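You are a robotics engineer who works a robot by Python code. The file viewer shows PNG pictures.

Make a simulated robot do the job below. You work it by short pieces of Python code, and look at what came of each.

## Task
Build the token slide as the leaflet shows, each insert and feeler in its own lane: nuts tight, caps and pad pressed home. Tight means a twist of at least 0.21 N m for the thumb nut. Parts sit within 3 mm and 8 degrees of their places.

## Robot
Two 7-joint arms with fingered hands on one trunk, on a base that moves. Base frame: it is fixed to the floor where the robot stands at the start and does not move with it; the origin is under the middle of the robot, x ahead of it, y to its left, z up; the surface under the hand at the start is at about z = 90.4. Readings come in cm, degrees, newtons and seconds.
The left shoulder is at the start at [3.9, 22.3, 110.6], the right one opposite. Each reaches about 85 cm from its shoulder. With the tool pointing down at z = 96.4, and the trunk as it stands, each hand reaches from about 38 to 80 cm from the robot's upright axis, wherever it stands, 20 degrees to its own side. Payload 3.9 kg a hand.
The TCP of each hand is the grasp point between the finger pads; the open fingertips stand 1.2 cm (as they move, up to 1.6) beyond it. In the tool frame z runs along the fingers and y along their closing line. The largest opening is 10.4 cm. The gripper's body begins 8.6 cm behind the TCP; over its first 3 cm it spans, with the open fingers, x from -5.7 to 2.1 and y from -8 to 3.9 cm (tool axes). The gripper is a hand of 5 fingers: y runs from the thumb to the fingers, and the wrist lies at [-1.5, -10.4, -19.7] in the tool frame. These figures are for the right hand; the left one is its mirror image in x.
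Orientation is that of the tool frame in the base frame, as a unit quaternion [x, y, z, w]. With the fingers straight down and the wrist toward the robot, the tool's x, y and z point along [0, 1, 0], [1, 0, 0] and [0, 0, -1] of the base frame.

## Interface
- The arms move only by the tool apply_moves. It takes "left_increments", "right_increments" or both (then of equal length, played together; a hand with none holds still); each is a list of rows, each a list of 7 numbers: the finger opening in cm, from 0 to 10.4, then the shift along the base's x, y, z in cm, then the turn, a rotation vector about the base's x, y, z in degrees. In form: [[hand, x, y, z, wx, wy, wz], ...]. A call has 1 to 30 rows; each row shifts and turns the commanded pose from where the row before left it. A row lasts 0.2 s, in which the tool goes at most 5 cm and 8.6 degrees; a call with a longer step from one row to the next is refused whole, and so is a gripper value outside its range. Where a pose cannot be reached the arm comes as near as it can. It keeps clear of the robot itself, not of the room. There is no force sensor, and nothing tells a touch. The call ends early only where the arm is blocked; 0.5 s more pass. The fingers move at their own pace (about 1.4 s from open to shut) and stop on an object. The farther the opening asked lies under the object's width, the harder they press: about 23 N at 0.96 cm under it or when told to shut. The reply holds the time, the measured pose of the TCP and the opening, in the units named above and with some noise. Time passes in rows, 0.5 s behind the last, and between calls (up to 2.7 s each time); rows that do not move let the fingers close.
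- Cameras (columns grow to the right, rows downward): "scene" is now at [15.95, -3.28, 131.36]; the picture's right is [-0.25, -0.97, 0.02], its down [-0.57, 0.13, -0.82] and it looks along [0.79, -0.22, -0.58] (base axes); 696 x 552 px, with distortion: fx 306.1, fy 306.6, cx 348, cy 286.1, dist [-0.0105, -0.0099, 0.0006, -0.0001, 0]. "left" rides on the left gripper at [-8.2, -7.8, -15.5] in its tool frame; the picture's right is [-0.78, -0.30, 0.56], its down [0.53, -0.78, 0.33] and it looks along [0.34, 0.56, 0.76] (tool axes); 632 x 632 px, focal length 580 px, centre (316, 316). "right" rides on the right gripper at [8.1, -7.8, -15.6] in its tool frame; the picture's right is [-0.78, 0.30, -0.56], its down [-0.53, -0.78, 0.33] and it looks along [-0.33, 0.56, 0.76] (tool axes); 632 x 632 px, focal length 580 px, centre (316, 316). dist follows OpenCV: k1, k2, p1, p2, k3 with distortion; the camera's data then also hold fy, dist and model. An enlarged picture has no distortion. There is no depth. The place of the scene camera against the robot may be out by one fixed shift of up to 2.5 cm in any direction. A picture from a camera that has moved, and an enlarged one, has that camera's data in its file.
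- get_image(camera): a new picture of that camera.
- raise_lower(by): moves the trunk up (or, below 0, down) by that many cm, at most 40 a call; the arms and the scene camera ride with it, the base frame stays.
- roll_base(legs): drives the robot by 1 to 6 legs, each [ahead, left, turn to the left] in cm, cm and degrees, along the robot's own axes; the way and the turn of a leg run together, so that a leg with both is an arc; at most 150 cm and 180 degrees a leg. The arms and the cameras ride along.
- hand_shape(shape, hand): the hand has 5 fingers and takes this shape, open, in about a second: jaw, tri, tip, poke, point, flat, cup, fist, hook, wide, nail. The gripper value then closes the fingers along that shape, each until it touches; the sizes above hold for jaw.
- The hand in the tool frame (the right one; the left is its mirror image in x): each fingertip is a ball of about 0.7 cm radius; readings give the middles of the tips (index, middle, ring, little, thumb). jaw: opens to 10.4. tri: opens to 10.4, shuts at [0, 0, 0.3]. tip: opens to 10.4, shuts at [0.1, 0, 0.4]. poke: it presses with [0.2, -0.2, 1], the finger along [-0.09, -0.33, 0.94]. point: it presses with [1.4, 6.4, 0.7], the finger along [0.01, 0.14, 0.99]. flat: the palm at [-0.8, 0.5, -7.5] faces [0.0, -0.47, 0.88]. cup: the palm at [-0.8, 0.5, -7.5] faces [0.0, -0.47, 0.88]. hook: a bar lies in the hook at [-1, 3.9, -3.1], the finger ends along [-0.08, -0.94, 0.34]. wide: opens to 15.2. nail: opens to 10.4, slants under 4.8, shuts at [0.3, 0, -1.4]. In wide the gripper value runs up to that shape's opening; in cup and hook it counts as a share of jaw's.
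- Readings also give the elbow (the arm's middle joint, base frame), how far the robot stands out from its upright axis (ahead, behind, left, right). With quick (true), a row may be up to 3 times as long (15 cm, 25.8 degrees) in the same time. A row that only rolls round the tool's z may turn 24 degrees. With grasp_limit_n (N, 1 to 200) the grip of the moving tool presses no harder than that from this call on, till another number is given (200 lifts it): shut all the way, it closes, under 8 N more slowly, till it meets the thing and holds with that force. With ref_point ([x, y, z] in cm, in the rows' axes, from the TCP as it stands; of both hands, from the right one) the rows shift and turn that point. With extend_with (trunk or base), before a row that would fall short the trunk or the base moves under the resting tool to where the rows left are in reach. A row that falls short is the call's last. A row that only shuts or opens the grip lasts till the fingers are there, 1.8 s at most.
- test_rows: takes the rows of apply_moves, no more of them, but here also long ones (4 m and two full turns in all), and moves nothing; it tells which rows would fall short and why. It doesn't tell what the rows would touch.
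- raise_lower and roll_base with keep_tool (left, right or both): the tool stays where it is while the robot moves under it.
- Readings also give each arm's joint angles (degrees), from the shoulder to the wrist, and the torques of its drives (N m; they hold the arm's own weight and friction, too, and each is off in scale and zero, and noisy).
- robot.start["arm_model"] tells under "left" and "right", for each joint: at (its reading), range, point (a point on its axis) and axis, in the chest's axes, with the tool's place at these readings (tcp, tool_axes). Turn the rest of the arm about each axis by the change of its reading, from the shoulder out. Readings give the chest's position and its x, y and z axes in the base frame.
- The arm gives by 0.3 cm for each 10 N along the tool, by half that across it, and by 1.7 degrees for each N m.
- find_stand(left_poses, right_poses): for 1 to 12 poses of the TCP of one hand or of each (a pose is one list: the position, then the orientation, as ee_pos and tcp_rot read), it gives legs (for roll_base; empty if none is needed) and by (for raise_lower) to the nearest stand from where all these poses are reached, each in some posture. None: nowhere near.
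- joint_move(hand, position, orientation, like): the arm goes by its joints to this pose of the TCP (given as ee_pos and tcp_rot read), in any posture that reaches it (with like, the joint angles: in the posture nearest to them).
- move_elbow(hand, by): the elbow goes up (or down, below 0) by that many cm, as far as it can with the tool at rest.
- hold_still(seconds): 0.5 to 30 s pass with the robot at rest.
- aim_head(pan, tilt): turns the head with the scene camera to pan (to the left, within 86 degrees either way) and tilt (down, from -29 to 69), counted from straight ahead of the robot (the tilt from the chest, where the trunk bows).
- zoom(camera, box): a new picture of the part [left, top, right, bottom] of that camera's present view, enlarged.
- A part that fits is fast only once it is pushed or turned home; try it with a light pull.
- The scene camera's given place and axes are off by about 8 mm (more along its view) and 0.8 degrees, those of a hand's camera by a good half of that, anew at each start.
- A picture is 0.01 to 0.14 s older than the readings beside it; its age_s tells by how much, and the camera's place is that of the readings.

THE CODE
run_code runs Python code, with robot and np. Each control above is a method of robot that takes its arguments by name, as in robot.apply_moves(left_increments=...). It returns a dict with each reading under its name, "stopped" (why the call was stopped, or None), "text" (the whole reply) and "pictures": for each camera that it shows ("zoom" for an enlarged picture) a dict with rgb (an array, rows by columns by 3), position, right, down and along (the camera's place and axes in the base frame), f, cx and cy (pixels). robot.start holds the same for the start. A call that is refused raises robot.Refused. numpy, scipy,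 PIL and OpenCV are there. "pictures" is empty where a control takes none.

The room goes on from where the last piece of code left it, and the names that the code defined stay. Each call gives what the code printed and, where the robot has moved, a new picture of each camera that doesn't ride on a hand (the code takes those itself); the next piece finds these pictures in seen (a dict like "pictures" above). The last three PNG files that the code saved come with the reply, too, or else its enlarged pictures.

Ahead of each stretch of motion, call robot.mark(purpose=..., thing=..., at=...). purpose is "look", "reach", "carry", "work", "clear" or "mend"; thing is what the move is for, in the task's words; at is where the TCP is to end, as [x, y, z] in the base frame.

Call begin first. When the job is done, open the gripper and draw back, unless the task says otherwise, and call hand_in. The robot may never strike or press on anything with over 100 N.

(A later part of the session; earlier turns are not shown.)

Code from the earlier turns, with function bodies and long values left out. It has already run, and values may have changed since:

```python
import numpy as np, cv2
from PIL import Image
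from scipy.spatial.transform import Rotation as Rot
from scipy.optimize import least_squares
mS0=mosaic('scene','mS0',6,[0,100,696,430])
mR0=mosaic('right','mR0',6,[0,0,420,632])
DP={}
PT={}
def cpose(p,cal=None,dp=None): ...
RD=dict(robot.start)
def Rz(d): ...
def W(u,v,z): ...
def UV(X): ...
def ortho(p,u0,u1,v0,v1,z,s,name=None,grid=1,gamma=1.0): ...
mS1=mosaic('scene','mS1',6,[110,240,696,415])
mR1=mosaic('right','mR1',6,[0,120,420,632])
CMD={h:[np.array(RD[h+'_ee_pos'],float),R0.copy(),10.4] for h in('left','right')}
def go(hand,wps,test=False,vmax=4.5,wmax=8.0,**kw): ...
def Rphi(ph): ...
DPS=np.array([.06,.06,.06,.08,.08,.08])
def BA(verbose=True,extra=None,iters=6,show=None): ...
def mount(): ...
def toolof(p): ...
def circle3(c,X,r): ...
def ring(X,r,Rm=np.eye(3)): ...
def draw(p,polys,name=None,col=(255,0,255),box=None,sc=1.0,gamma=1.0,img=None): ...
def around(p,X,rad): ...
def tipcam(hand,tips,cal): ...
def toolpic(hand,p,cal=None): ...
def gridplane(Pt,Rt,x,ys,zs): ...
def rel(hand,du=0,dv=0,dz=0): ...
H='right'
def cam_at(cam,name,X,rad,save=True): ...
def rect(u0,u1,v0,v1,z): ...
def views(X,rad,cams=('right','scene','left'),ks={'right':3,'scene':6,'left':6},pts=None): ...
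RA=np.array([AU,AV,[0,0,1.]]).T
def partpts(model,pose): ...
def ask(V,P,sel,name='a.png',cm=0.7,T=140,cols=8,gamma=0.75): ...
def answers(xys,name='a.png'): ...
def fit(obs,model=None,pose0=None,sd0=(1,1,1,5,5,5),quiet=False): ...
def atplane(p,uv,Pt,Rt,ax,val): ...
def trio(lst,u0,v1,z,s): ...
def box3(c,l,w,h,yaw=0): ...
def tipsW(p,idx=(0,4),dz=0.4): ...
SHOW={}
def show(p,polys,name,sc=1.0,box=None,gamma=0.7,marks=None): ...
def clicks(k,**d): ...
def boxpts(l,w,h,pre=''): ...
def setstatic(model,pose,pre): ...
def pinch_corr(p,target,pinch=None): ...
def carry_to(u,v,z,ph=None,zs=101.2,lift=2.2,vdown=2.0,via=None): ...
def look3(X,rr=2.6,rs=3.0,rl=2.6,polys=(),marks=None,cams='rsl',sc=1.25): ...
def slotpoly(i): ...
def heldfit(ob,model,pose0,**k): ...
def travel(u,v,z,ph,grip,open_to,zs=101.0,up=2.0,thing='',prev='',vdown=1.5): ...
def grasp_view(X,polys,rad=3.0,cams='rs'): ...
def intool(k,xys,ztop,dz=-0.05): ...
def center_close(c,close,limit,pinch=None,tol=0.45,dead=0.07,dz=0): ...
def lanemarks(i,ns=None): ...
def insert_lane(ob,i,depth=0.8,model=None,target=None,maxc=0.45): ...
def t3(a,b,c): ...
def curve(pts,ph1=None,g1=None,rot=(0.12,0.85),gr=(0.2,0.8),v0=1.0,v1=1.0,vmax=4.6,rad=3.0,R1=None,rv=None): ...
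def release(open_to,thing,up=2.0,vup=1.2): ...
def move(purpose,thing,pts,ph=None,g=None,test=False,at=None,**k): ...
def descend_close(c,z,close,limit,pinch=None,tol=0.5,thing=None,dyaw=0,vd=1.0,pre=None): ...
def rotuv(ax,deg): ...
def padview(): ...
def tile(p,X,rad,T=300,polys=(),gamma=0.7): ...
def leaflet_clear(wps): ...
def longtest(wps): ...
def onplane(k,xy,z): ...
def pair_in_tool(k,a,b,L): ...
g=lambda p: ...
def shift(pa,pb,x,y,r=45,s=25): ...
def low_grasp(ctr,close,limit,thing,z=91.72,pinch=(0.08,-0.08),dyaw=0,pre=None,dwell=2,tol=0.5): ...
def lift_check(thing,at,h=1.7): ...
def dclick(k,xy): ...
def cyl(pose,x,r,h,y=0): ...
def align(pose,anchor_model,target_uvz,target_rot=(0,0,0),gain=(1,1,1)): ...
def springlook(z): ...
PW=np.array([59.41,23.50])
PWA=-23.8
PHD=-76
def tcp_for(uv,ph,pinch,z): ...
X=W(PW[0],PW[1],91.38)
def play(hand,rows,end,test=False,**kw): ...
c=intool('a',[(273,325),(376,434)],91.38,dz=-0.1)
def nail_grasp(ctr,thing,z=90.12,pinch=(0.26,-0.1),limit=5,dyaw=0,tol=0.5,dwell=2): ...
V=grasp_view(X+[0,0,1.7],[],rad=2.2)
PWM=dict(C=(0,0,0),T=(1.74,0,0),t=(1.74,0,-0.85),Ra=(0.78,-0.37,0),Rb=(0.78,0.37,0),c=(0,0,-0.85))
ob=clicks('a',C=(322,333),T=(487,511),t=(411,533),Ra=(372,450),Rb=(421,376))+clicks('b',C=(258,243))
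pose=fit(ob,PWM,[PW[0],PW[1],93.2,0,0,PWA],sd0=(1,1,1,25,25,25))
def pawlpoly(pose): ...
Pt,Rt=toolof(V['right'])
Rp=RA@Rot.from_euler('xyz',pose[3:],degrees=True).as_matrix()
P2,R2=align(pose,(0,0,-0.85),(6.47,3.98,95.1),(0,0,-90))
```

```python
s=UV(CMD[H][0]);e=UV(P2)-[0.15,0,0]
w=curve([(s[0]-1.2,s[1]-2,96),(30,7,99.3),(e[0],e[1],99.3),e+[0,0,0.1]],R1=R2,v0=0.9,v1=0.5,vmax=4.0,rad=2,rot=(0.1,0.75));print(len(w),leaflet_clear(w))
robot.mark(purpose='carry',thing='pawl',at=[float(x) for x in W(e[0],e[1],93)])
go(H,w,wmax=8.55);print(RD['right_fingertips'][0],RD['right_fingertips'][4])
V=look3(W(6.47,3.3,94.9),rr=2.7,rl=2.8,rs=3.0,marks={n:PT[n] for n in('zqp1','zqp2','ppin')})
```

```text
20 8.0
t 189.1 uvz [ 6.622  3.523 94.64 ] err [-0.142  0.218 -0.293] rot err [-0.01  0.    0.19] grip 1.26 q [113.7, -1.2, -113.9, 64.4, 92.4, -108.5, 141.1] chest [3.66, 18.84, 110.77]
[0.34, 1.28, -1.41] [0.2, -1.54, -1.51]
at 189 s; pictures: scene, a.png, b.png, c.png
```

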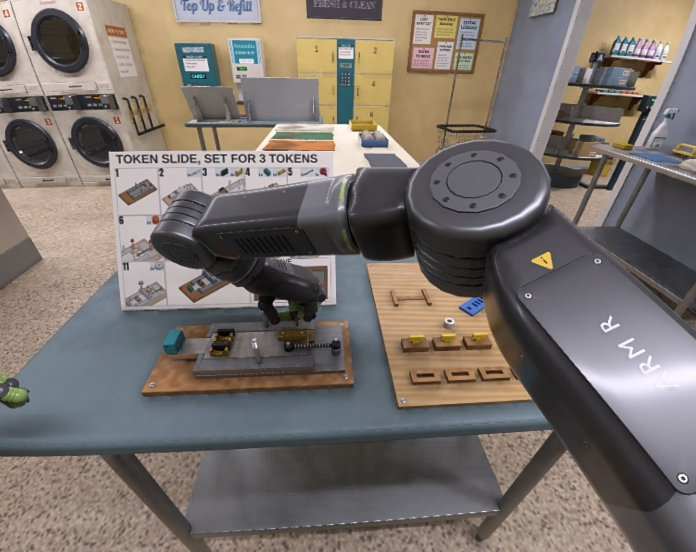

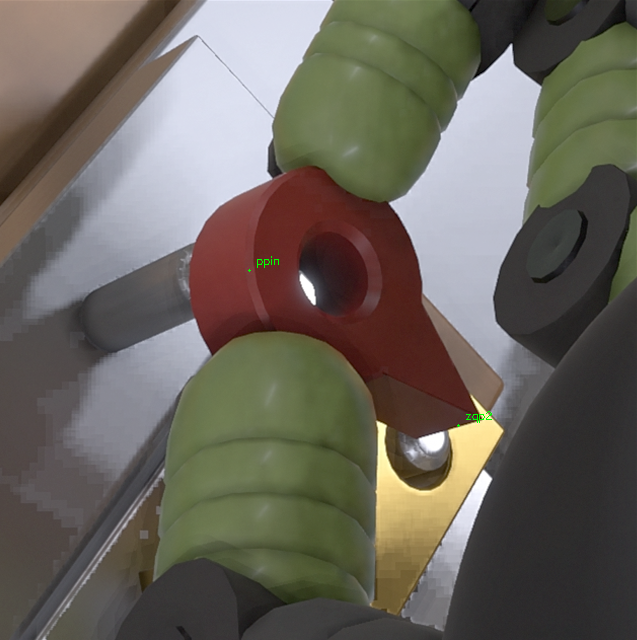

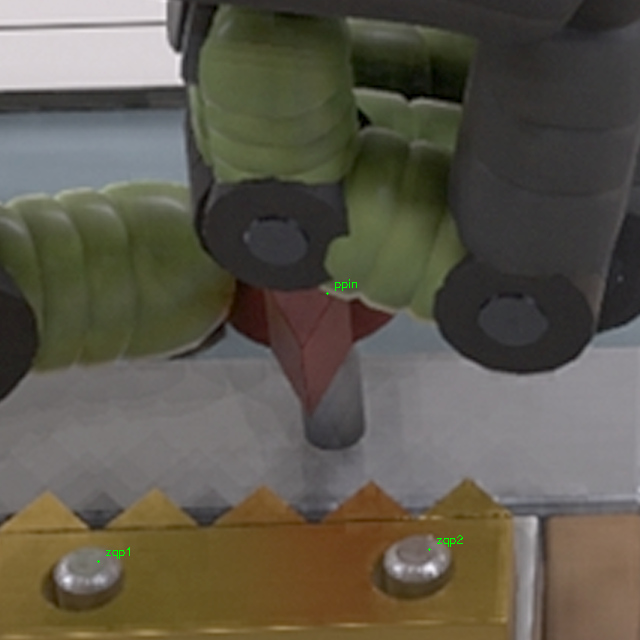

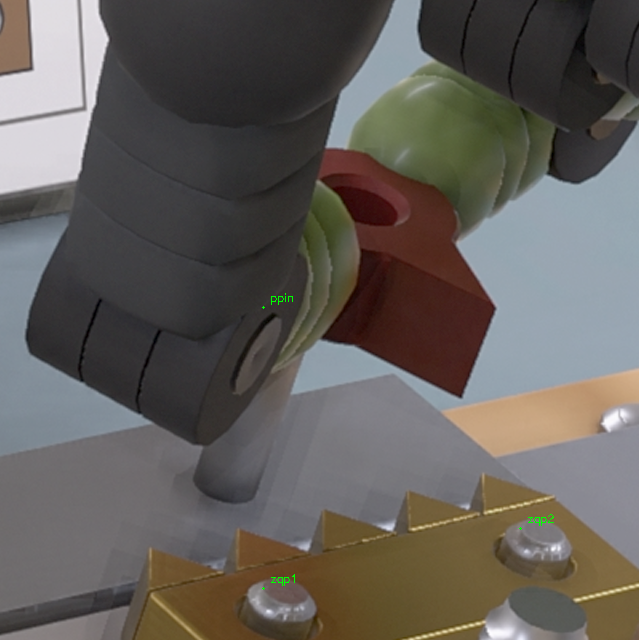

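```python
PT['ppb']=np.r_[PT['ppin'][:2],92.83];PT['railF']=W(9.48,5.07,92.83)
ob=clicks('a',ppb=(104,319),railF=(197,37),zqp2=(428,440),C=(341,271),T=(482,420),t=(419,438),Ra=(384,371),Rb=(423,305))
ob+=clicks('b',ppb=(335,428),zqp1=(87,563),zqp2=(418,552),T=(303,344),t=(310,416))
ob+=clicks('c',ppb=(226,484),zqp1=(283,590),zqp2=(541,531),railF=(393,374),C=(358,201),T=(495,308),t=(461,397),Ra=(385,253),Rb=(455,242))
pose,Q=heldfit(ob,PWM,[6.4,3.9,96,0,0,-90],sd0=(1,1,1,10,10,10));print(Q['c'],Q['t'],UV(PT['ppin']))
pin=[ring(PT['ppb'],0.29),ring(PT['ppin']-[0,0,0.1],0.29)]
Image.fromarray(np.hstack([tile(V[c],W(6.47,3.7,94.6),2.4,400,pawlpoly(pose)+pin) for c in('right','scene','left')])).save('d.png')
print('valley',[onplane('b',xy,93.7) for xy in((315,520),(262,484),(371,481))])
```

```text
pose [  6.526   3.564  95.876   0.321   0.175 -88.273] sd [0.019 0.011 0.018 1.002 0.605 0.699]
res r.ppb:0.06 r.railF:0.02 r.zqp2:0.07 r.C:0.01 r.T:0.01 r.t:0.02 r.Ra:0.01 r.Rb:0.01 s.ppb:0.05 s.zqp1:0.03 s.zqp2:0.04 s.T:0.02 s.t:0.01 l.ppb:0.06 l.zqp1:0.00 l.zqp2:0.01 l.railF:0.01 l.C:0.03 l.T:0.02 l.t:0.01 l.Ra:0.04 l.Rb:0.03
r150 [-0.216 -0.203  0.062 -0.059  0.072  0.091]
s150 [ 0.007 -0.043 -0.011 -0.032  0.023 -0.035]
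l150 [0.077 0.054 0.002 0.066 0.012 0.119]
[ 6.531  3.567 95.026] [ 6.584  1.827 95.021] [ 6.473  3.98  94.636]
valley [array([ 6.518,  1.852, 93.7  ]), array([ 5.993,  2.36 , 93.7  ]), array([ 7.005,  2.352, 93.7  ])]
at 189 s; pictures: d.png
```

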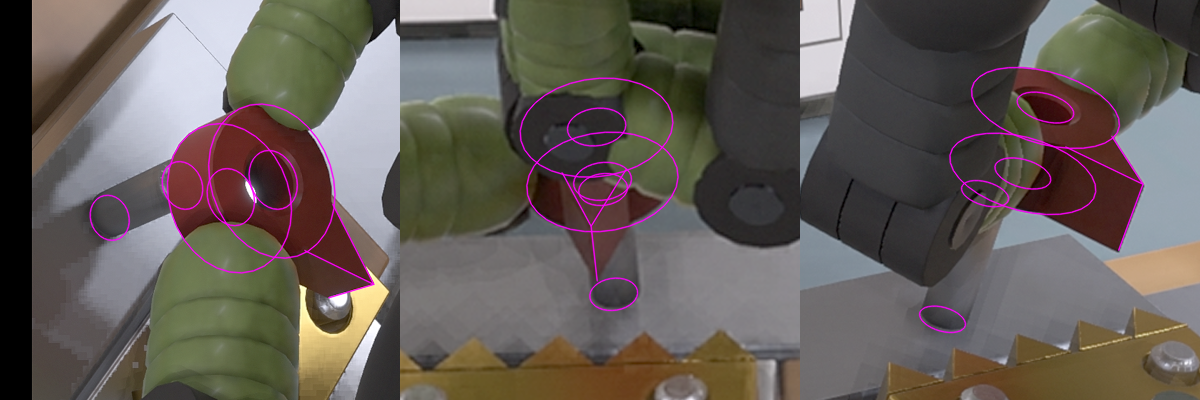

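```python
d=np.array([6.495,3.985])-Q['c'][:2];t0=RD['right_joint torques'][0]
go(H,[(rel(H,d[0],d[1],-0.1),Rz(-0.8)@CMD[H][1],None,0.25),(rel(H,d[0],d[1],-0.6),None,None,0.17),(rel(H,d[0],d[1],-1.8),None,None,0.3)])
print('dtorque',RD['right_joint torques'][0]-t0,RD['right_fingertips'][0],RD['right_fingertips'][4])
V=look3(W(6.47,3.3,93.7),rr=2.7,rl=2.8,cams='rl')
```

```text
t 191.5 uvz [ 6.784  3.993 92.89 ] err [-0.13   0.013 -0.243] rot err [-0.13  0.09  0.18] grip 1.27 q [111.1, -1.2, -113.2, 63.2, 90.2, -108.6, 141.5] chest [3.57, 18.77, 110.66]
dtorque -0.10000000000000142 [0.38, 1.36, -1.36] [0.29, -1.48, -1.52]
at 192 s; pictures: scene, a.png, c.png
```

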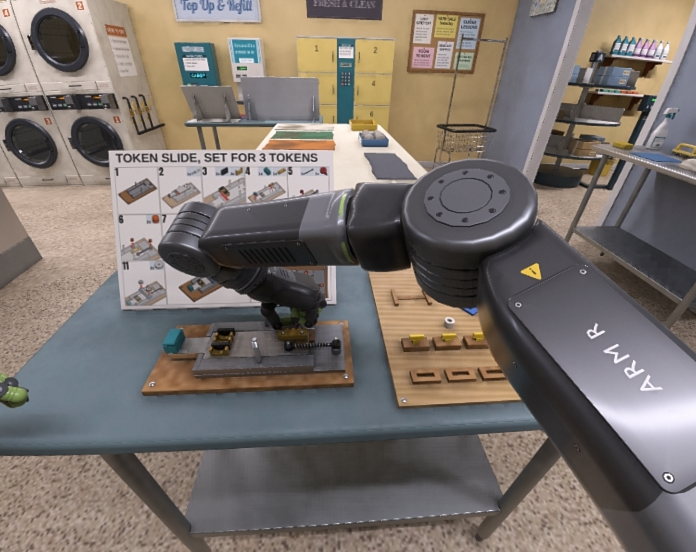

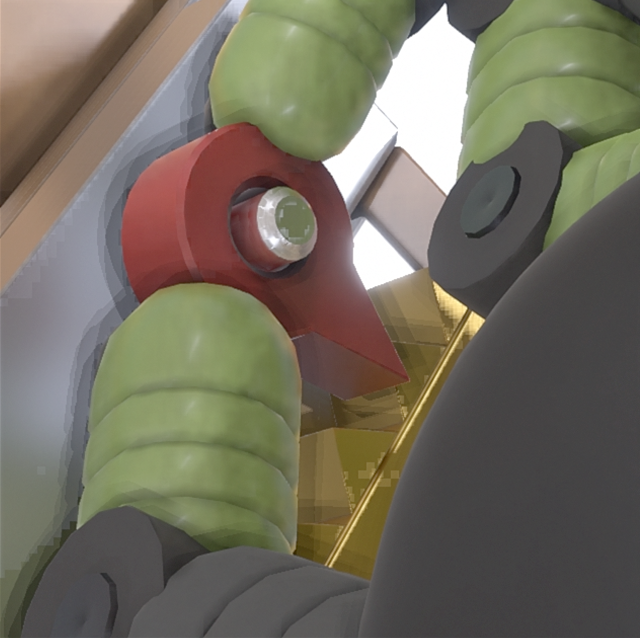

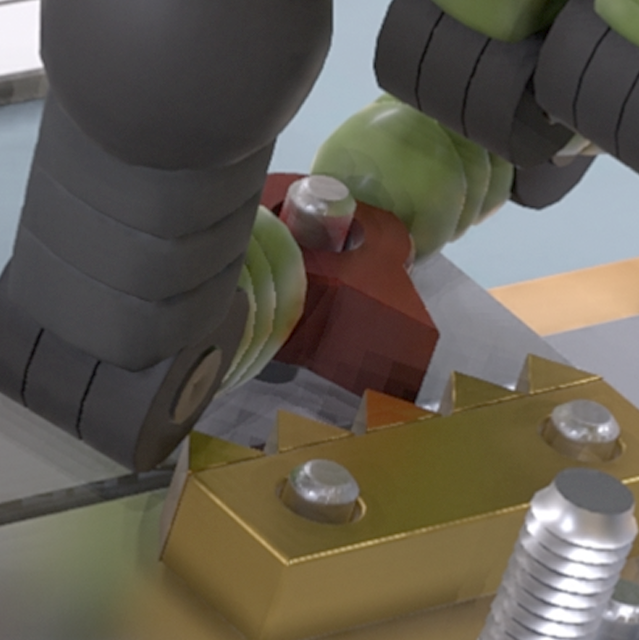

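```python
release(2.7,'pawl',up=2.6)
ims=[ortho(p,48.5,52.5,-6,-2,91.7,70,gamma=0.8) for p in (mR0,mR1,mS0)]+[ortho(mS1,48.5,52.5,-6,-2,91.7,70,gamma=0.8)]
im2=[ortho(p,59.5,63.5,3.3,7.3,91.7,70,gamma=0.8) for p in (mR0,mS0,mS1)]+[np.zeros((280,280,3),np.uint8)]
Image.fromarray(np.vstack([np.hstack(ims),np.hstack(im2)])).save('a.png')
p=cam_at('left','tmp',W(6.5,3,93.3),2.6);show(p,[],'c.png',sc=0.8)
p=cam_at('right','tmp',W(6.5,3,93.3),2.6);show(p,[],'b.png',sc=0.8)
```

```text
t 193.6 uvz [ 6.757  3.927 95.64 ] err [-0.19   0.053 -0.093] rot err [-0.12 -0.02  0.18] grip 2.74 q [113.2, -1.1, -111.7, 62.4, 90.7, -110.7, 139.8] chest [3.57, 18.75, 110.66]
at 194 s; pictures: scene, a.png, c.png, b.png
```

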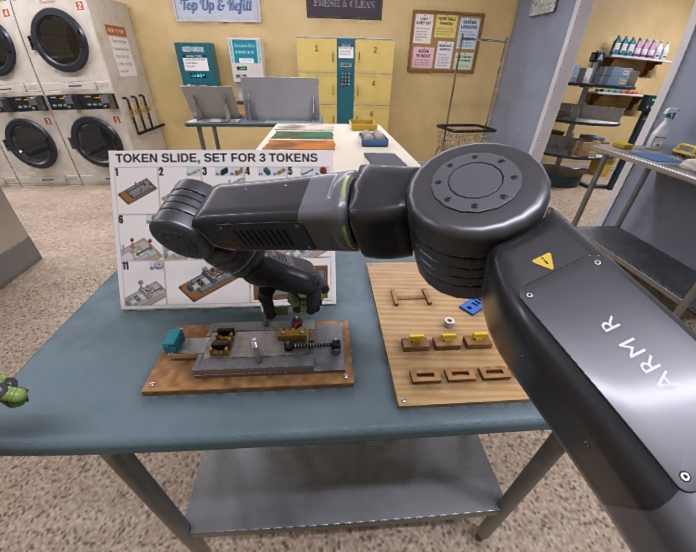

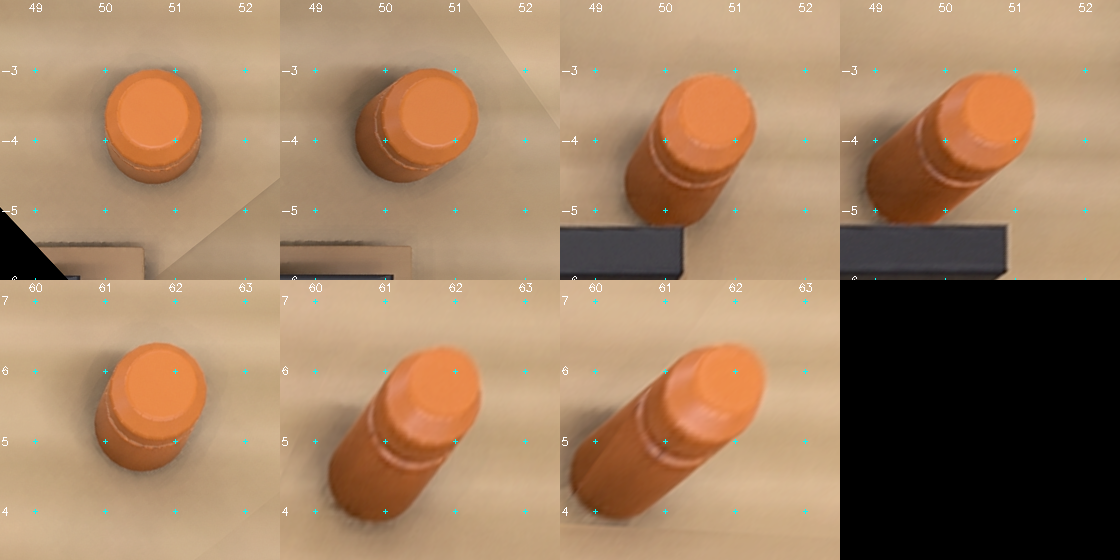

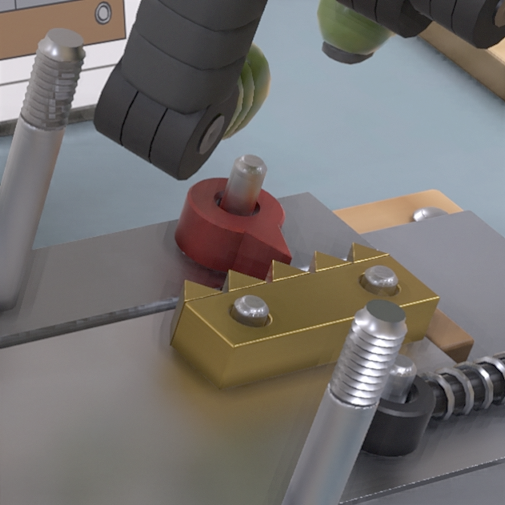

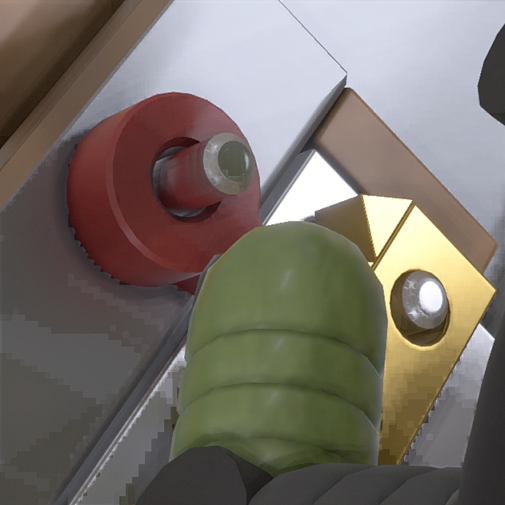

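```python
CAPS=[np.array([50.70,-3.62]),np.array([61.78,5.78])];NP=(0.3,-0.1)
s=UV(CMD[H][0]);e=tcp_for(CAPS[0]+[0.1,0],45,NP,92.7)
w=curve([(s[0],s[1],99.3),(e[0],e[1],97.5),e],45,2.4,v0=2,v1=0.6,rot=(0.13,0.85));print(len(w),leaflet_clear(w))
robot.mark(purpose='reach',thing='cap',at=[float(x) for x in W(e[0],e[1],90.2)])
go(H,w,wmax=8.55);print(RD['right_fingertips'][0],RD['right_fingertips'][4])
X=W(*CAPS[0],91.72);V=grasp_view(X+[0,0,0.7],[],rad=3.0,cams='r')
```

```text
22 9.5
t 199.0 uvz [50.918 -3.425 92.51 ] err [-0.082  0.04  -0.19 ] rot err [ 0.16  0.05 -0.04] grip 2.63 q [132.3, 98.1, -117.8, 100.3, 106.2, -67.4, -33.2] chest [3.62, 18.53, 110.47]
[0.22, 2.02, -1.45] [0.16, -2.13, -1.48]
at 199 s; pictures: scene, a.png
```

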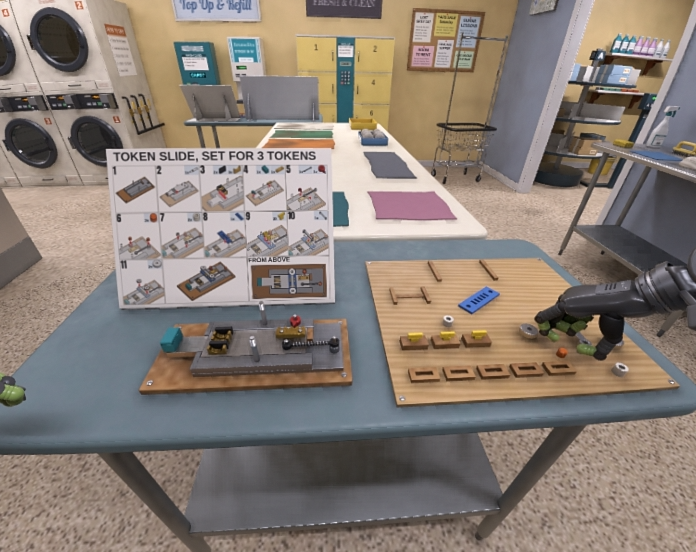

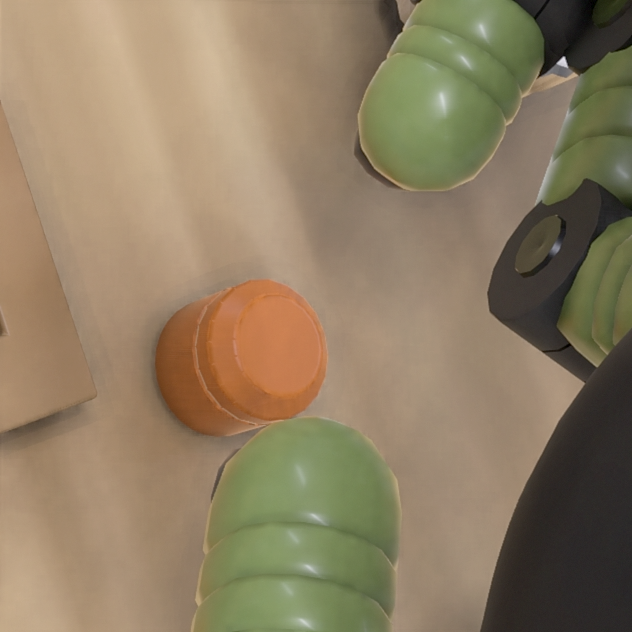

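```python
c=intool('a',[(278,345)],91.72,dz=-0.1)
nail_grasp(c[0],'cap',pinch=(0.3,-0.1),z=90.17,dwell=1)
lift_check('cap',(6.5,4.0,93.6),h=2.0)
V=grasp_view(X+[0,0,1.5],[],rad=2.2,cams='r')
```

```text
in tool [[0.17, -0.08, 0.88]] mean [ 0.17 -0.08  0.88]
centre by uv [0.07 0.11 0.  ]
t 201.5 uvz [50.945 -3.247 90.01 ] err [-0.003  0.074 -0.16 ] rot err [ 0.1  -0.05 -0.04] grip 1.77 q [129.8, 98.1, -120.0, 99.8, 106.6, -63.0, -35.3] chest [3.6, 18.54, 110.47]
dtorque -0.39 [0.27, 1.39, -1.52] [0.23, -1.58, -1.58]
t 202.9 uvz [51.021 -3.273 92.02 ] err [-0.043  0.004 -0.15 ] rot err [ 0.1  -0.05 -0.04] grip 1.1 q [130.4, 97.7, -117.1, 99.9, 106.6, -66.2, -33.8] chest [3.6, 18.53, 110.47]
[0.39, 1.16, -1.44] [0.17, -1.32, -1.46]
at 203 s; pictures: scene, a.png
```

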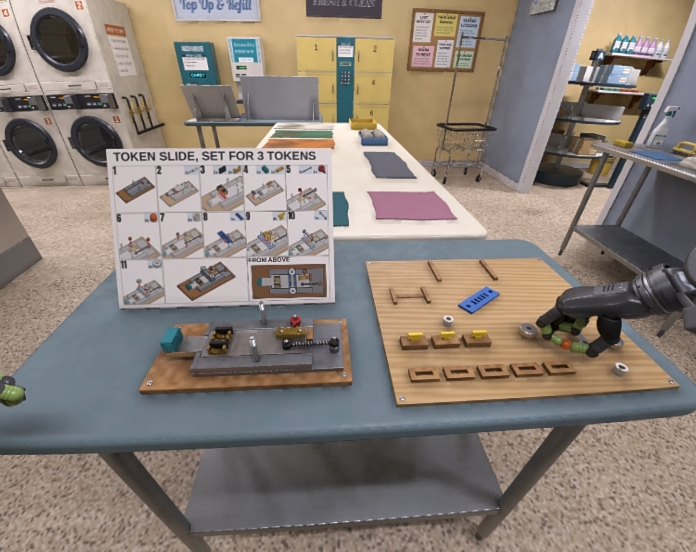

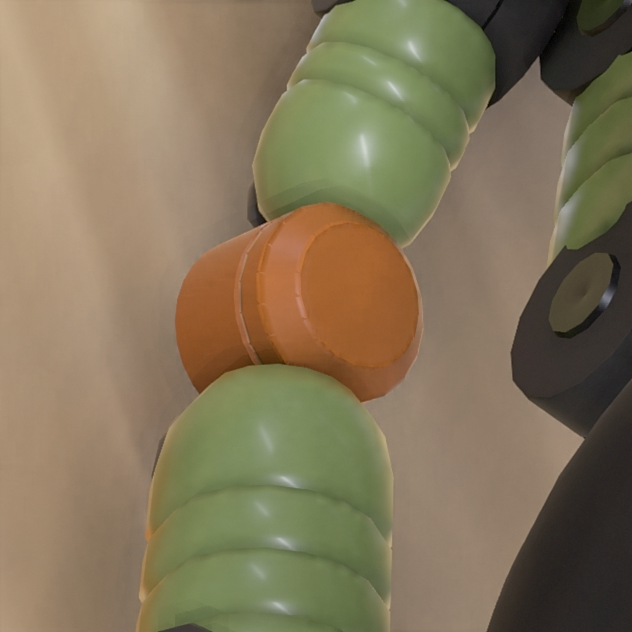

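```python
PPIN=np.array([6.495,3.985]);s=UV(CMD[H][0]);e=tcp_for(PPIN+[0.05,0.05],45,NP,94.95)
move('carry','cap',[(s[0],s[1],96),(e[0],e[1],98),e],None,v0=1.2,v1=0.5,vmax=4.2,rad=2,at=(e[0],e[1],93.6))
print(RD['right_fingertips'][0],RD['right_fingertips'][4])
V=look3(W(*PPIN,95.0),rr=2.0,rl=1.9,rs=2.3,marks={n:PT[n] for n in('ppin',)})
```

```text
t 207.1 uvz [ 6.573  4.135 94.81 ] err [-0.157  0.146 -0.14 ] rot err [-0.1   0.05 -0.04] grip 1.06 q [121.7, 30.3, -118.1, 96.1, 90.3, -41.8, 35.1] chest [3.81, 18.8, 110.51]
[0.32, 1.16, -1.49] [0.36, -1.34, -1.46]
at 207 s; pictures: scene, a.png, b.png, c.png
```

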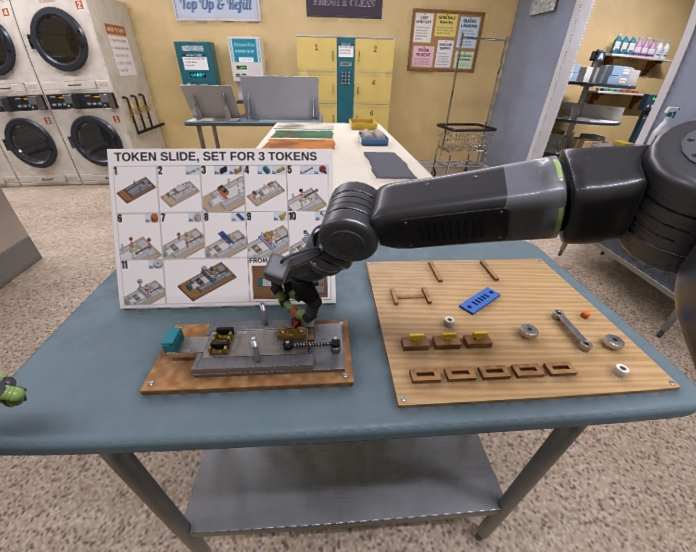

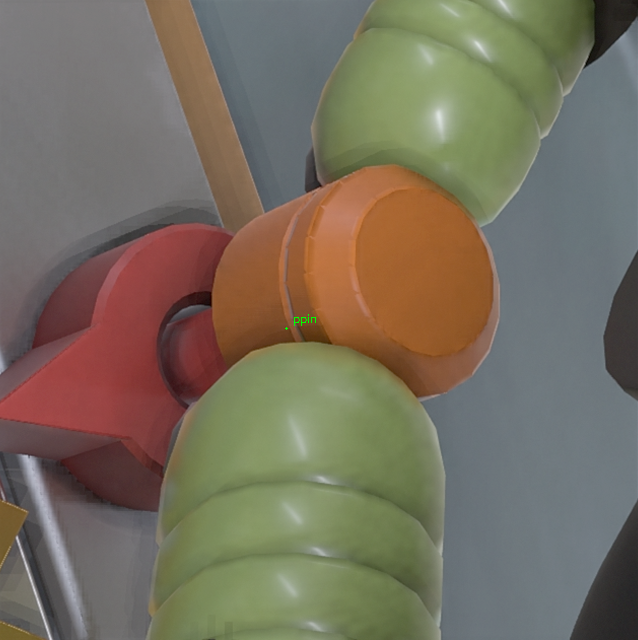

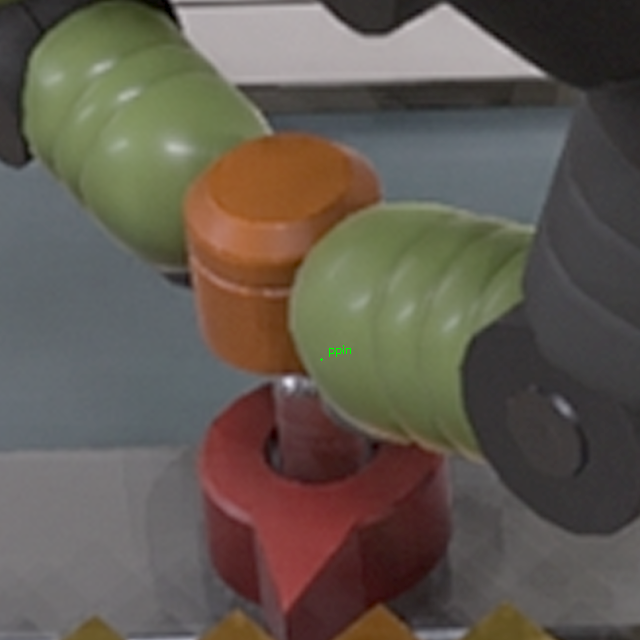

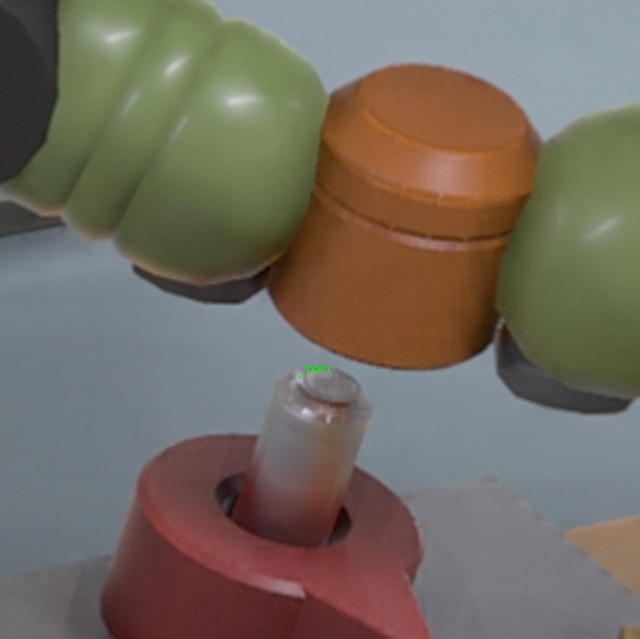

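```python
CAPM=dict(C=(0,0,0),c=(0,0,-1.2))
PT['ppin2']=W(*PPIN,94.635);PT['pwh']=W(*PPIN,93.69)
ob=clicks('a',pwh=(207,352),C=(424,271),c=(299,291))+clicks('b',pwh=(320,446),C=(277,177),c=(293,311))+clicks('c',ppin2=(330,385),pwh=(285,508),C=(441,108),c=(384,305))
pose,Q=heldfit(ob,CAPM,[*PPIN,96.3,0,0,0],sd0=(1,1,1,10,10,.01));print(Q)
def cappoly(pose):
    Rm=RA@Rot.from_euler('xyz',pose[3:],degrees=True).as_matrix();c=W(*pose[:3])
    return [ring(c,0.48,Rm),ring(c-Rm[:,2]*0.2,0.69,Rm),ring(c-Rm[:,2]*1.2,0.69,Rm)]
pin=[ring(PT['pwh'],0.29),ring(PT['pwh'],0.425),ring(PT['ppin2']-[0,0,0.1],0.29)]
Image.fromarray(np.hstack([tile(V[c],W(*PPIN,95.0),1.8,400,cappoly(pose)+pin) for c in('right','scene','left')])).save('d.png')
```

```text
pose [ 6.434  3.753 96.47  -3.225  3.172 -0.   ] sd [0.02  0.027 0.022 1.097 0.909 0.01 ]
res r.pwh:0.01 r.C:0.04 r.c:0.04 s.pwh:0.03 s.C:0.04 s.c:0.05 l.ppin2:0.06 l.pwh:0.06 l.C:0.03 l.c:0.03
r154 [-0.016 -0.044  0.007 -0.016  0.015  0.004]
s154 [-0.02  -0.026 -0.016 -0.025  0.047 -0.036]
l154 [ 0.069  0.072 -0.018  0.059 -0.018  0.102]
{'C': array([ 6.434,  3.753, 96.47 ]), 'c': array([ 6.367,  3.686, 95.273])}
at 207 s; pictures: d.png
```

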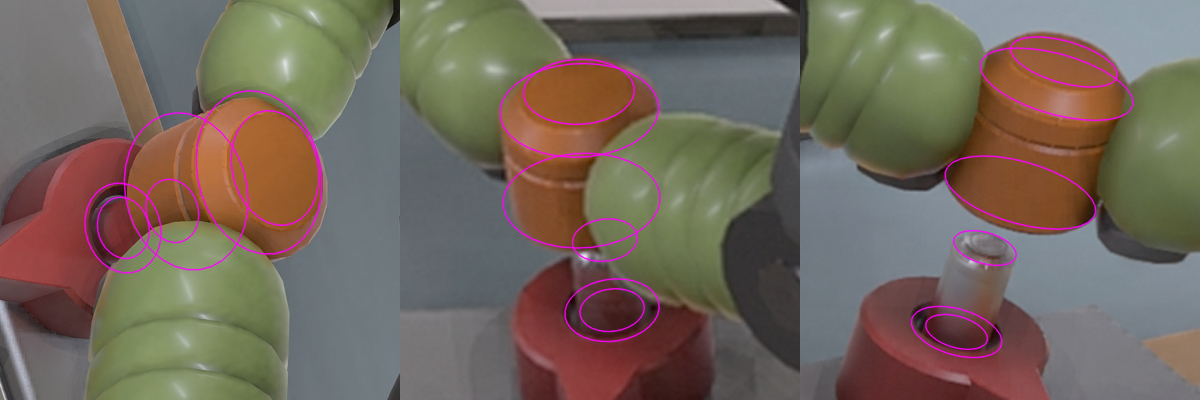

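```python
from scipy.spatial import ConvexHull
TH=np.linspace(0,2*np.pi,49)[:-1];CS=np.c_[np.cos(TH),np.sin(TH)]
def revpts(prof,xy=(0,0)): return np.vstack([np.c_[CS*r+xy,np.full(48,z)] for r,z in prof])
def hull_sd(uvm,uv):
    eq=ConvexHull(uvm).equations;return (uv@eq[:,:2].T+eq[:,2]).max(1)
def fit2(obs,sil,model,solids,pose0,sd0=(1,1,1,8,8,8),quiet=False,ws=0.035):
    """sil: list of (pic, solid name, Nx2 pixels); solids: name -> points (part frame), or 'static' ones in STAT"""
    pics=list({p['name']:p for p in [o[0] for o in obs]+[s[0] for s in sil]}.values());pose0=np.array(pose0,float)
    def res(x,raw=False):
        P=partpts(model,x[:6]);r=[];r2=[]
        Rm=RA@Rot.from_euler('xyz',x[3:6],degrees=True).as_matrix();t=W(*x[:3])
        cs={p['name']:cpose(p,None,x[6+6*j:12+6*j]) for j,p in enumerate(pics)}
        for p,n,uv in obs:
            o,R,f=cs[p['name']];c=R@((P[n] if n in P else PT[n])-o)
            e=(c[:2]/c[2]-(uv-[p['cx'],p['cy']])/f)*c[2]
            r.append(e if raw else e/(0.035 if p['cam']=='scene' else 0.022))
        for p,n,uv in sil:
            o,R,f=cs[p['name']];X=solids[n]@Rm.T+t if n in solids else STAT[n];c=(X-o)@R.T
            e=hull_sd(c[:,:2]/c[:,2:],(uv-[p['cx'],p['cy']])/f)*c[:,2].mean()
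            r2.append(e if raw else e/(ws*(1.5 if p['cam']=='scene' else 1)*max(1,np.sqrt(len(e)/25))*(0.5 if len(e)<15 else 1)))
        if raw: return r,r2
        return np.concatenate(r+r2+[(x[:6]-pose0)/sd0,(x[6:].reshape(-1,6)/(DPS*1.6)).ravel()])
    x0=np.concatenate([pose0]+[DP.get(p['name'],np.zeros(6)) for p in pics])
    s=least_squares(res,x0,x_scale='jac',diff_step=None,max_nfev=60)
    for j,p in enumerate(pics): DP[p['name']]=s.x[6+6*j:12+6*j]
    sd=np.sqrt(np.diag(np.linalg.inv(s.jac.T@s.jac)));r,r2=res(s.x,True)
    if not quiet:
        print('pose',s.x[:6],'sd',sd[:6]);print('res',' '.join('%s.%s:%.2f'%(p['cam'][0],n,np.linalg.norm(e)) for (p,n,uv),e in zip(obs,r)),'| sil',' '.join('%s.%s(%d):%.3f/%.3f'%(p['cam'][0],n,len(e),e.mean(),e.std()) for (p,n,uv),e in zip(sil,r2)))
    return s.x[:6],{n:UV(X) for n,X in partpts(model,s.x[:6]).items()}
STAT={}
def sclicks(k,n,*xys):
    p,o,sc=SHOW[k];return [(p,n,o+np.array(xys,float)/sc)]
def orange_sil(p,X,rad=1.3):
    hsv=cv2.cvtColor(cv2.GaussianBlur(p['rgb'],(0,0),0.8),cv2.COLOR_RGB2HSV).astype(int);h,s,v=hsv[...,0],hsv[...,1],hsv[...,2]
    m=((h>=5)&(h<=17)&(s>150)).astype(np.uint8);b=np.round(around(p,X,rad)).astype(int);mm=np.zeros_like(m);mm[max(0,b[1]):b[3],max(0,b[0]):b[2]]=1;m*=mm
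    m=cv2.morphologyEx(m,cv2.MORPH_OPEN,np.ones((5,5),np.uint8));m=cv2.morphologyEx(m,cv2.MORPH_CLOSE,np.ones((7,7),np.uint8))
    cn=max(cv2.findContours(m,cv2.RETR_EXTERNAL,cv2.CHAIN_APPROX_NONE)[0],key=cv2.contourArea)[:,0]
    green=cv2.dilate(cv2.morphologyEx(((h>28)&(h<60)&(s>60)).astype(np.uint8),cv2.MORPH_OPEN,np.ones((5,5),np.uint8)),np.ones((13,13),np.uint8))
    cn=cn[green[cn[:,1],cn[:,0]]==0];return cn[::max(1,len(cn)//50)].astype(float)
CAPS_=dict(cap=revpts([(0.48,0),(0.69,-0.2),(0.69,-1.2)]))
sil=[(V[c],'cap',orange_sil(V[c],W(*pose[:3])-[0,0,0.6])) for c in V]
def silview(pose,sil,X,polys,rad=1.7):
    ims=[]
    for c in V:
        p=V[c];b=around(p,X,rad);sc=400/(b[2]-b[0])*1.002;w=draw(p,polys,box=b,sc=sc,gamma=0.7)
        for q,n,uv in sil:
            if q is p:
                for x,y in (uv-b[:2])*sc: cv2.circle(w,(int(round(x)),int(round(y))),1,(0,255,255),-1)
        ims.append(cv2.resize(w,(400,400)))
    Image.fromarray(np.hstack(ims)).save('d.png')
ob2=[o for o in ob if o[1]!='c']
pose,Q=fit2(ob2,sil,CAPM,CAPS_,pose*[1,1,1,0,0,0],sd0=(1,1,1,8,8,.01));print(Q)
silview(pose,sil,W(*PPIN,95.2),cappoly(pose)+pin)
```

```text
pose [ 6.44   3.773 96.426  1.122 -0.048 -0.   ] sd [0.022 0.029 0.023 1.303 0.955 0.01 ]
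res r.pwh:0.02 r.C:0.04 s.pwh:0.05 s.C:0.06 l.ppin2:0.07 l.pwh:0.05 l.C:0.03 | sil r.cap(53):-0.049/0.108 s.cap(61):-0.031/0.028 l.cap(53):-0.001/0.013
{'C': array([ 6.44 ,  3.773, 96.426]), 'c': array([ 6.441,  3.797, 95.226])}
at 207 s; pictures: d.png
```

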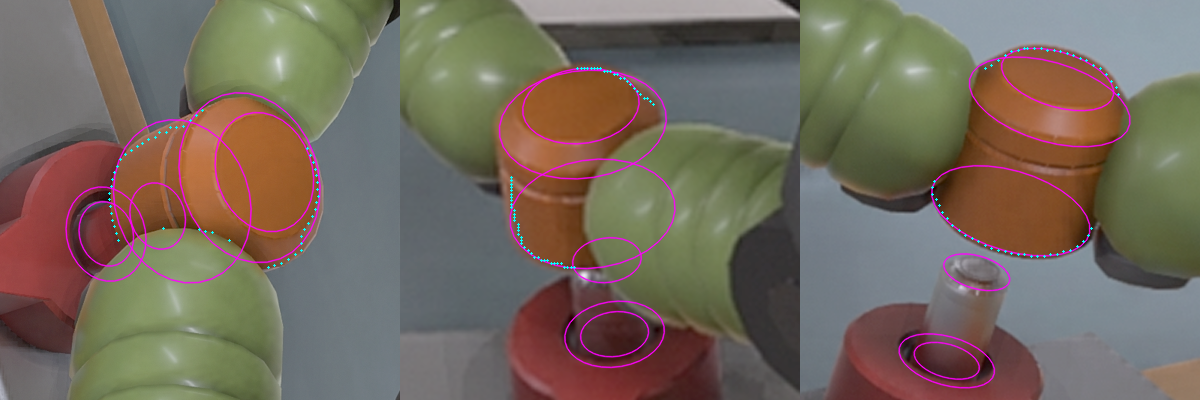

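```python
import inspect
print(UV(CMD[H][0]), pose, Q, PPIN)
print({k:UV(v).round(2) for k,v in PT.items() if k in('ppin','ppin2','pwh','ppb','spin','pbase','studF','studN')})
print({k:RD[k] for k in RD if k.startswith('right')})
V=look3(W(6.48,3.9,95.0),rr=2.8,rs=3.0,rl=2.6,marks={'pin':W(6.495,3.985,94.635)})
```

```text
[ 6.686  4.318 94.95 ] [ 6.44   3.773 96.426  1.122 -0.048 -0.   ] {'C': array([ 6.44 ,  3.773, 96.426]), 'c': array([ 6.441,  3.797, 95.226])} [6.495 3.985]
{'ppin': array([ 6.47,  3.98, 94.64]), 'spin': array([12.94, -1.38, 94.59]), 'studF': array([ 1.31,  3.98, 97.65]), 'studN': array([ 1.29, -3.98, 97.64]), 'pbase': array([12.94, -1.38, 92.83]), 'ppb': array([ 6.47,  3.98, 92.83]), 'ppin2': array([ 6.5 ,  3.98, 94.64]), 'pwh': array([ 6.5 ,  3.98, 93.69])}
{'right_ee_pos': [59.56, 12.28, 94.81], 'right_tcp_rot': [0.47, 0.882, -0.001, 0.0], 'right_grip_width': 1.06, 'right_shape': 'nail', 'right_fingertips': [[0.32, 1.16, -1.49], [-0.83, -0.28, -5.6], [-2.63, -0.5, -6.38], [-3.73, -0.57, -6.94], [0.36, -1.34, -1.46]], 'right_joint angles': [121.7, 30.3, -118.1, 96.1, 90.3, -41.8, 35.1], 'right_joint torques': [16.37, 1.03, 6.54, -1.63, -0.14, 0.65, 0.0], 'right_elbow': [34.26, -18.6, 122.17], "right joints allow a turn about the tool's z of": [160.0, -110.0]}
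at 207 s; pictures: a.png, b.png, c.png
```

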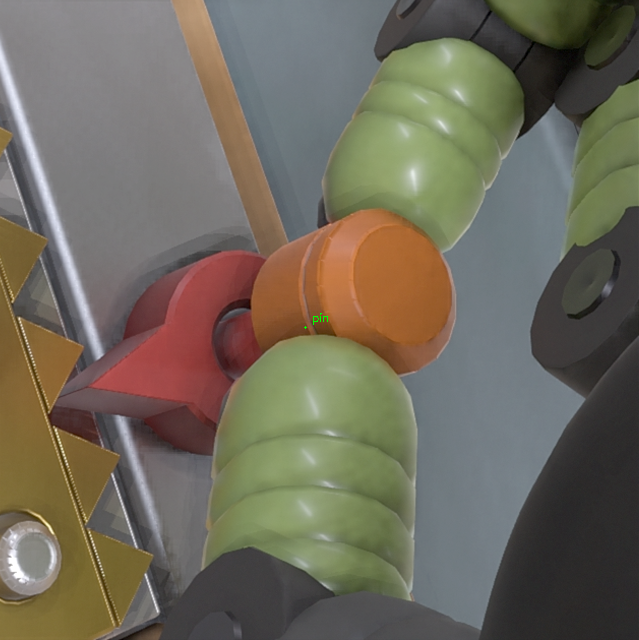

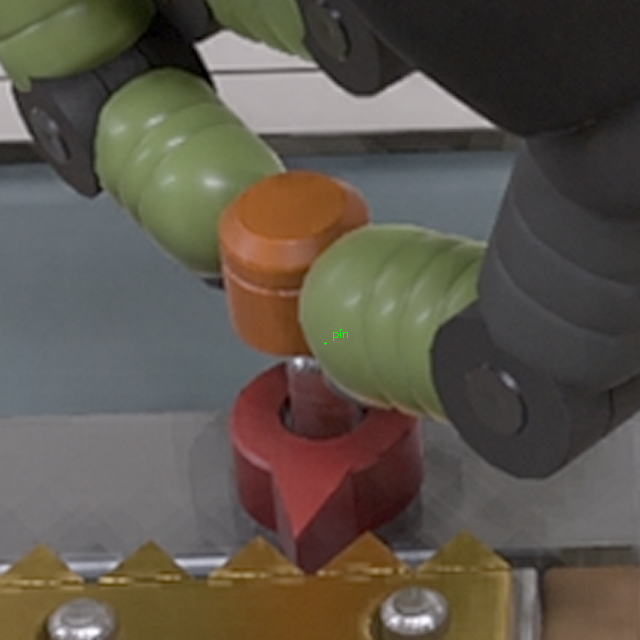

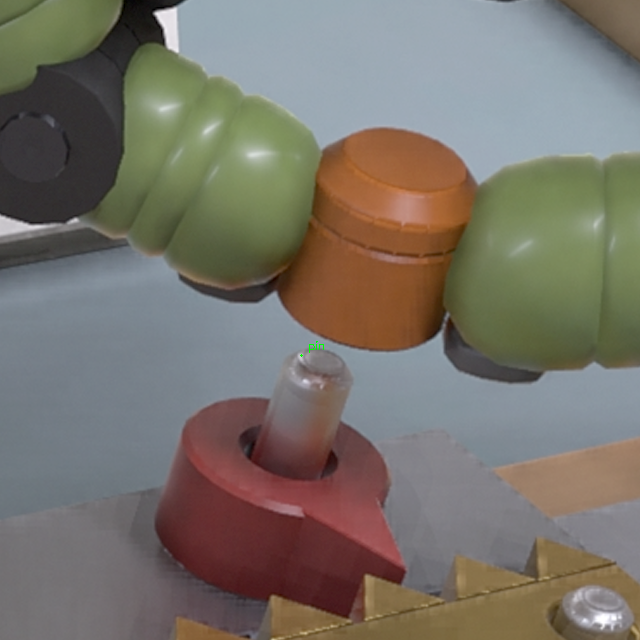

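```python
t0=RD['right_joint torques'][0]
robot.mark(purpose='carry',thing='orange cap',at=[float(x) for x in rel(H,0.06,0.21,-1.3)])
go(H,[(rel(H,0.06,0.21,-0.2),None,None,0.3),(rel(H,0.06,0.21,-0.55),None,None,0.2)])
print(RD['right_joint torques'][0]-t0,RD['right_fingertips'][0],RD['right_fingertips'][4],UV(CMD[H][0]))
V=look3(W(6.48,3.9,94.8),rr=2.8,rs=3.0,rl=2.6,marks={'pin':W(6.495,3.985,94.635)})
```

```text
t 208.2 uvz [ 6.698  4.435 94.21 ] err [-0.082  0.065 -0.19 ] rot err [-0.1   0.05 -0.04] grip 1.05 q [120.9, 30.3, -118.3, 95.7, 89.6, -41.2, 35.1] chest [3.81, 18.8, 110.51]
-0.46000000000000085 [0.32, 1.16, -1.49] [0.34, -1.27, -1.5] [ 6.746  4.528 94.4  ]
at 208 s; pictures: scene, a.png, b.png, c.png
```

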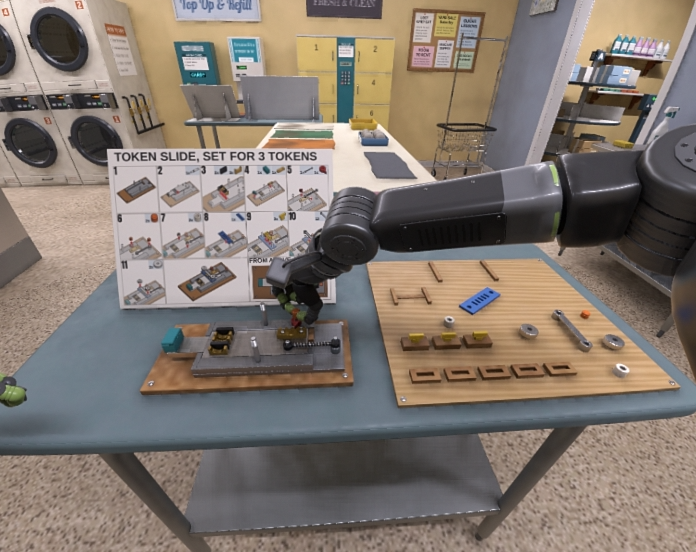

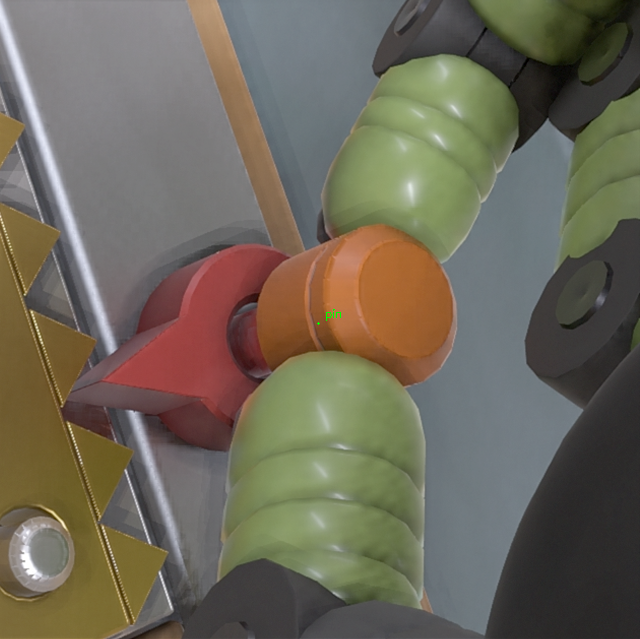

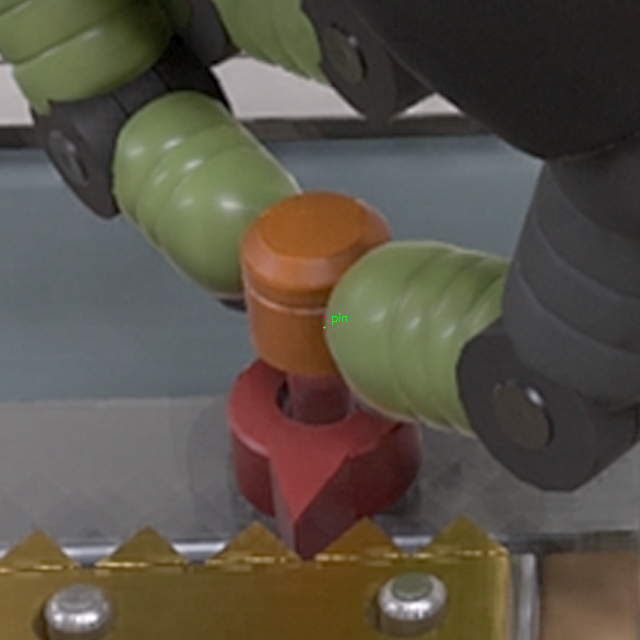

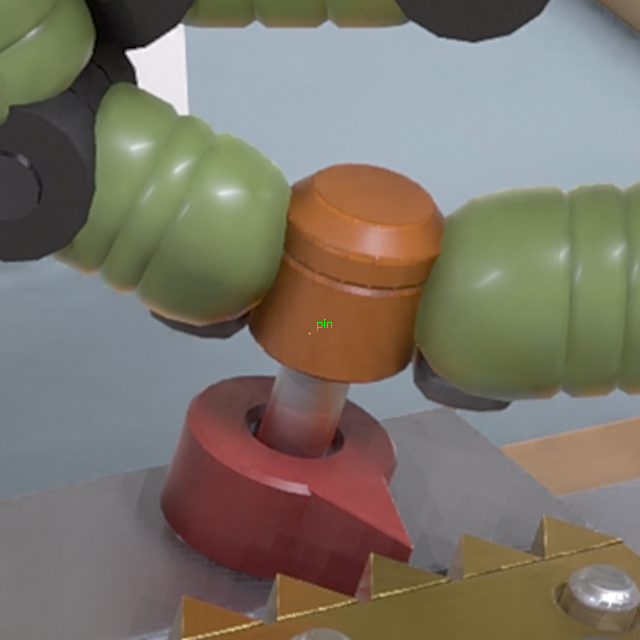

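```python
X=W(6.495,3.985,94.5)
for c,n in(('right','a'),('scene','b'),('left','c')):
    p=V[c];b=around(p,X,1.3);show(p,[],n+'.png',sc=700/(b[2]-b[0]),box=b)
```

```text
at 208 s; pictures: a.png, b.png, c.png
```

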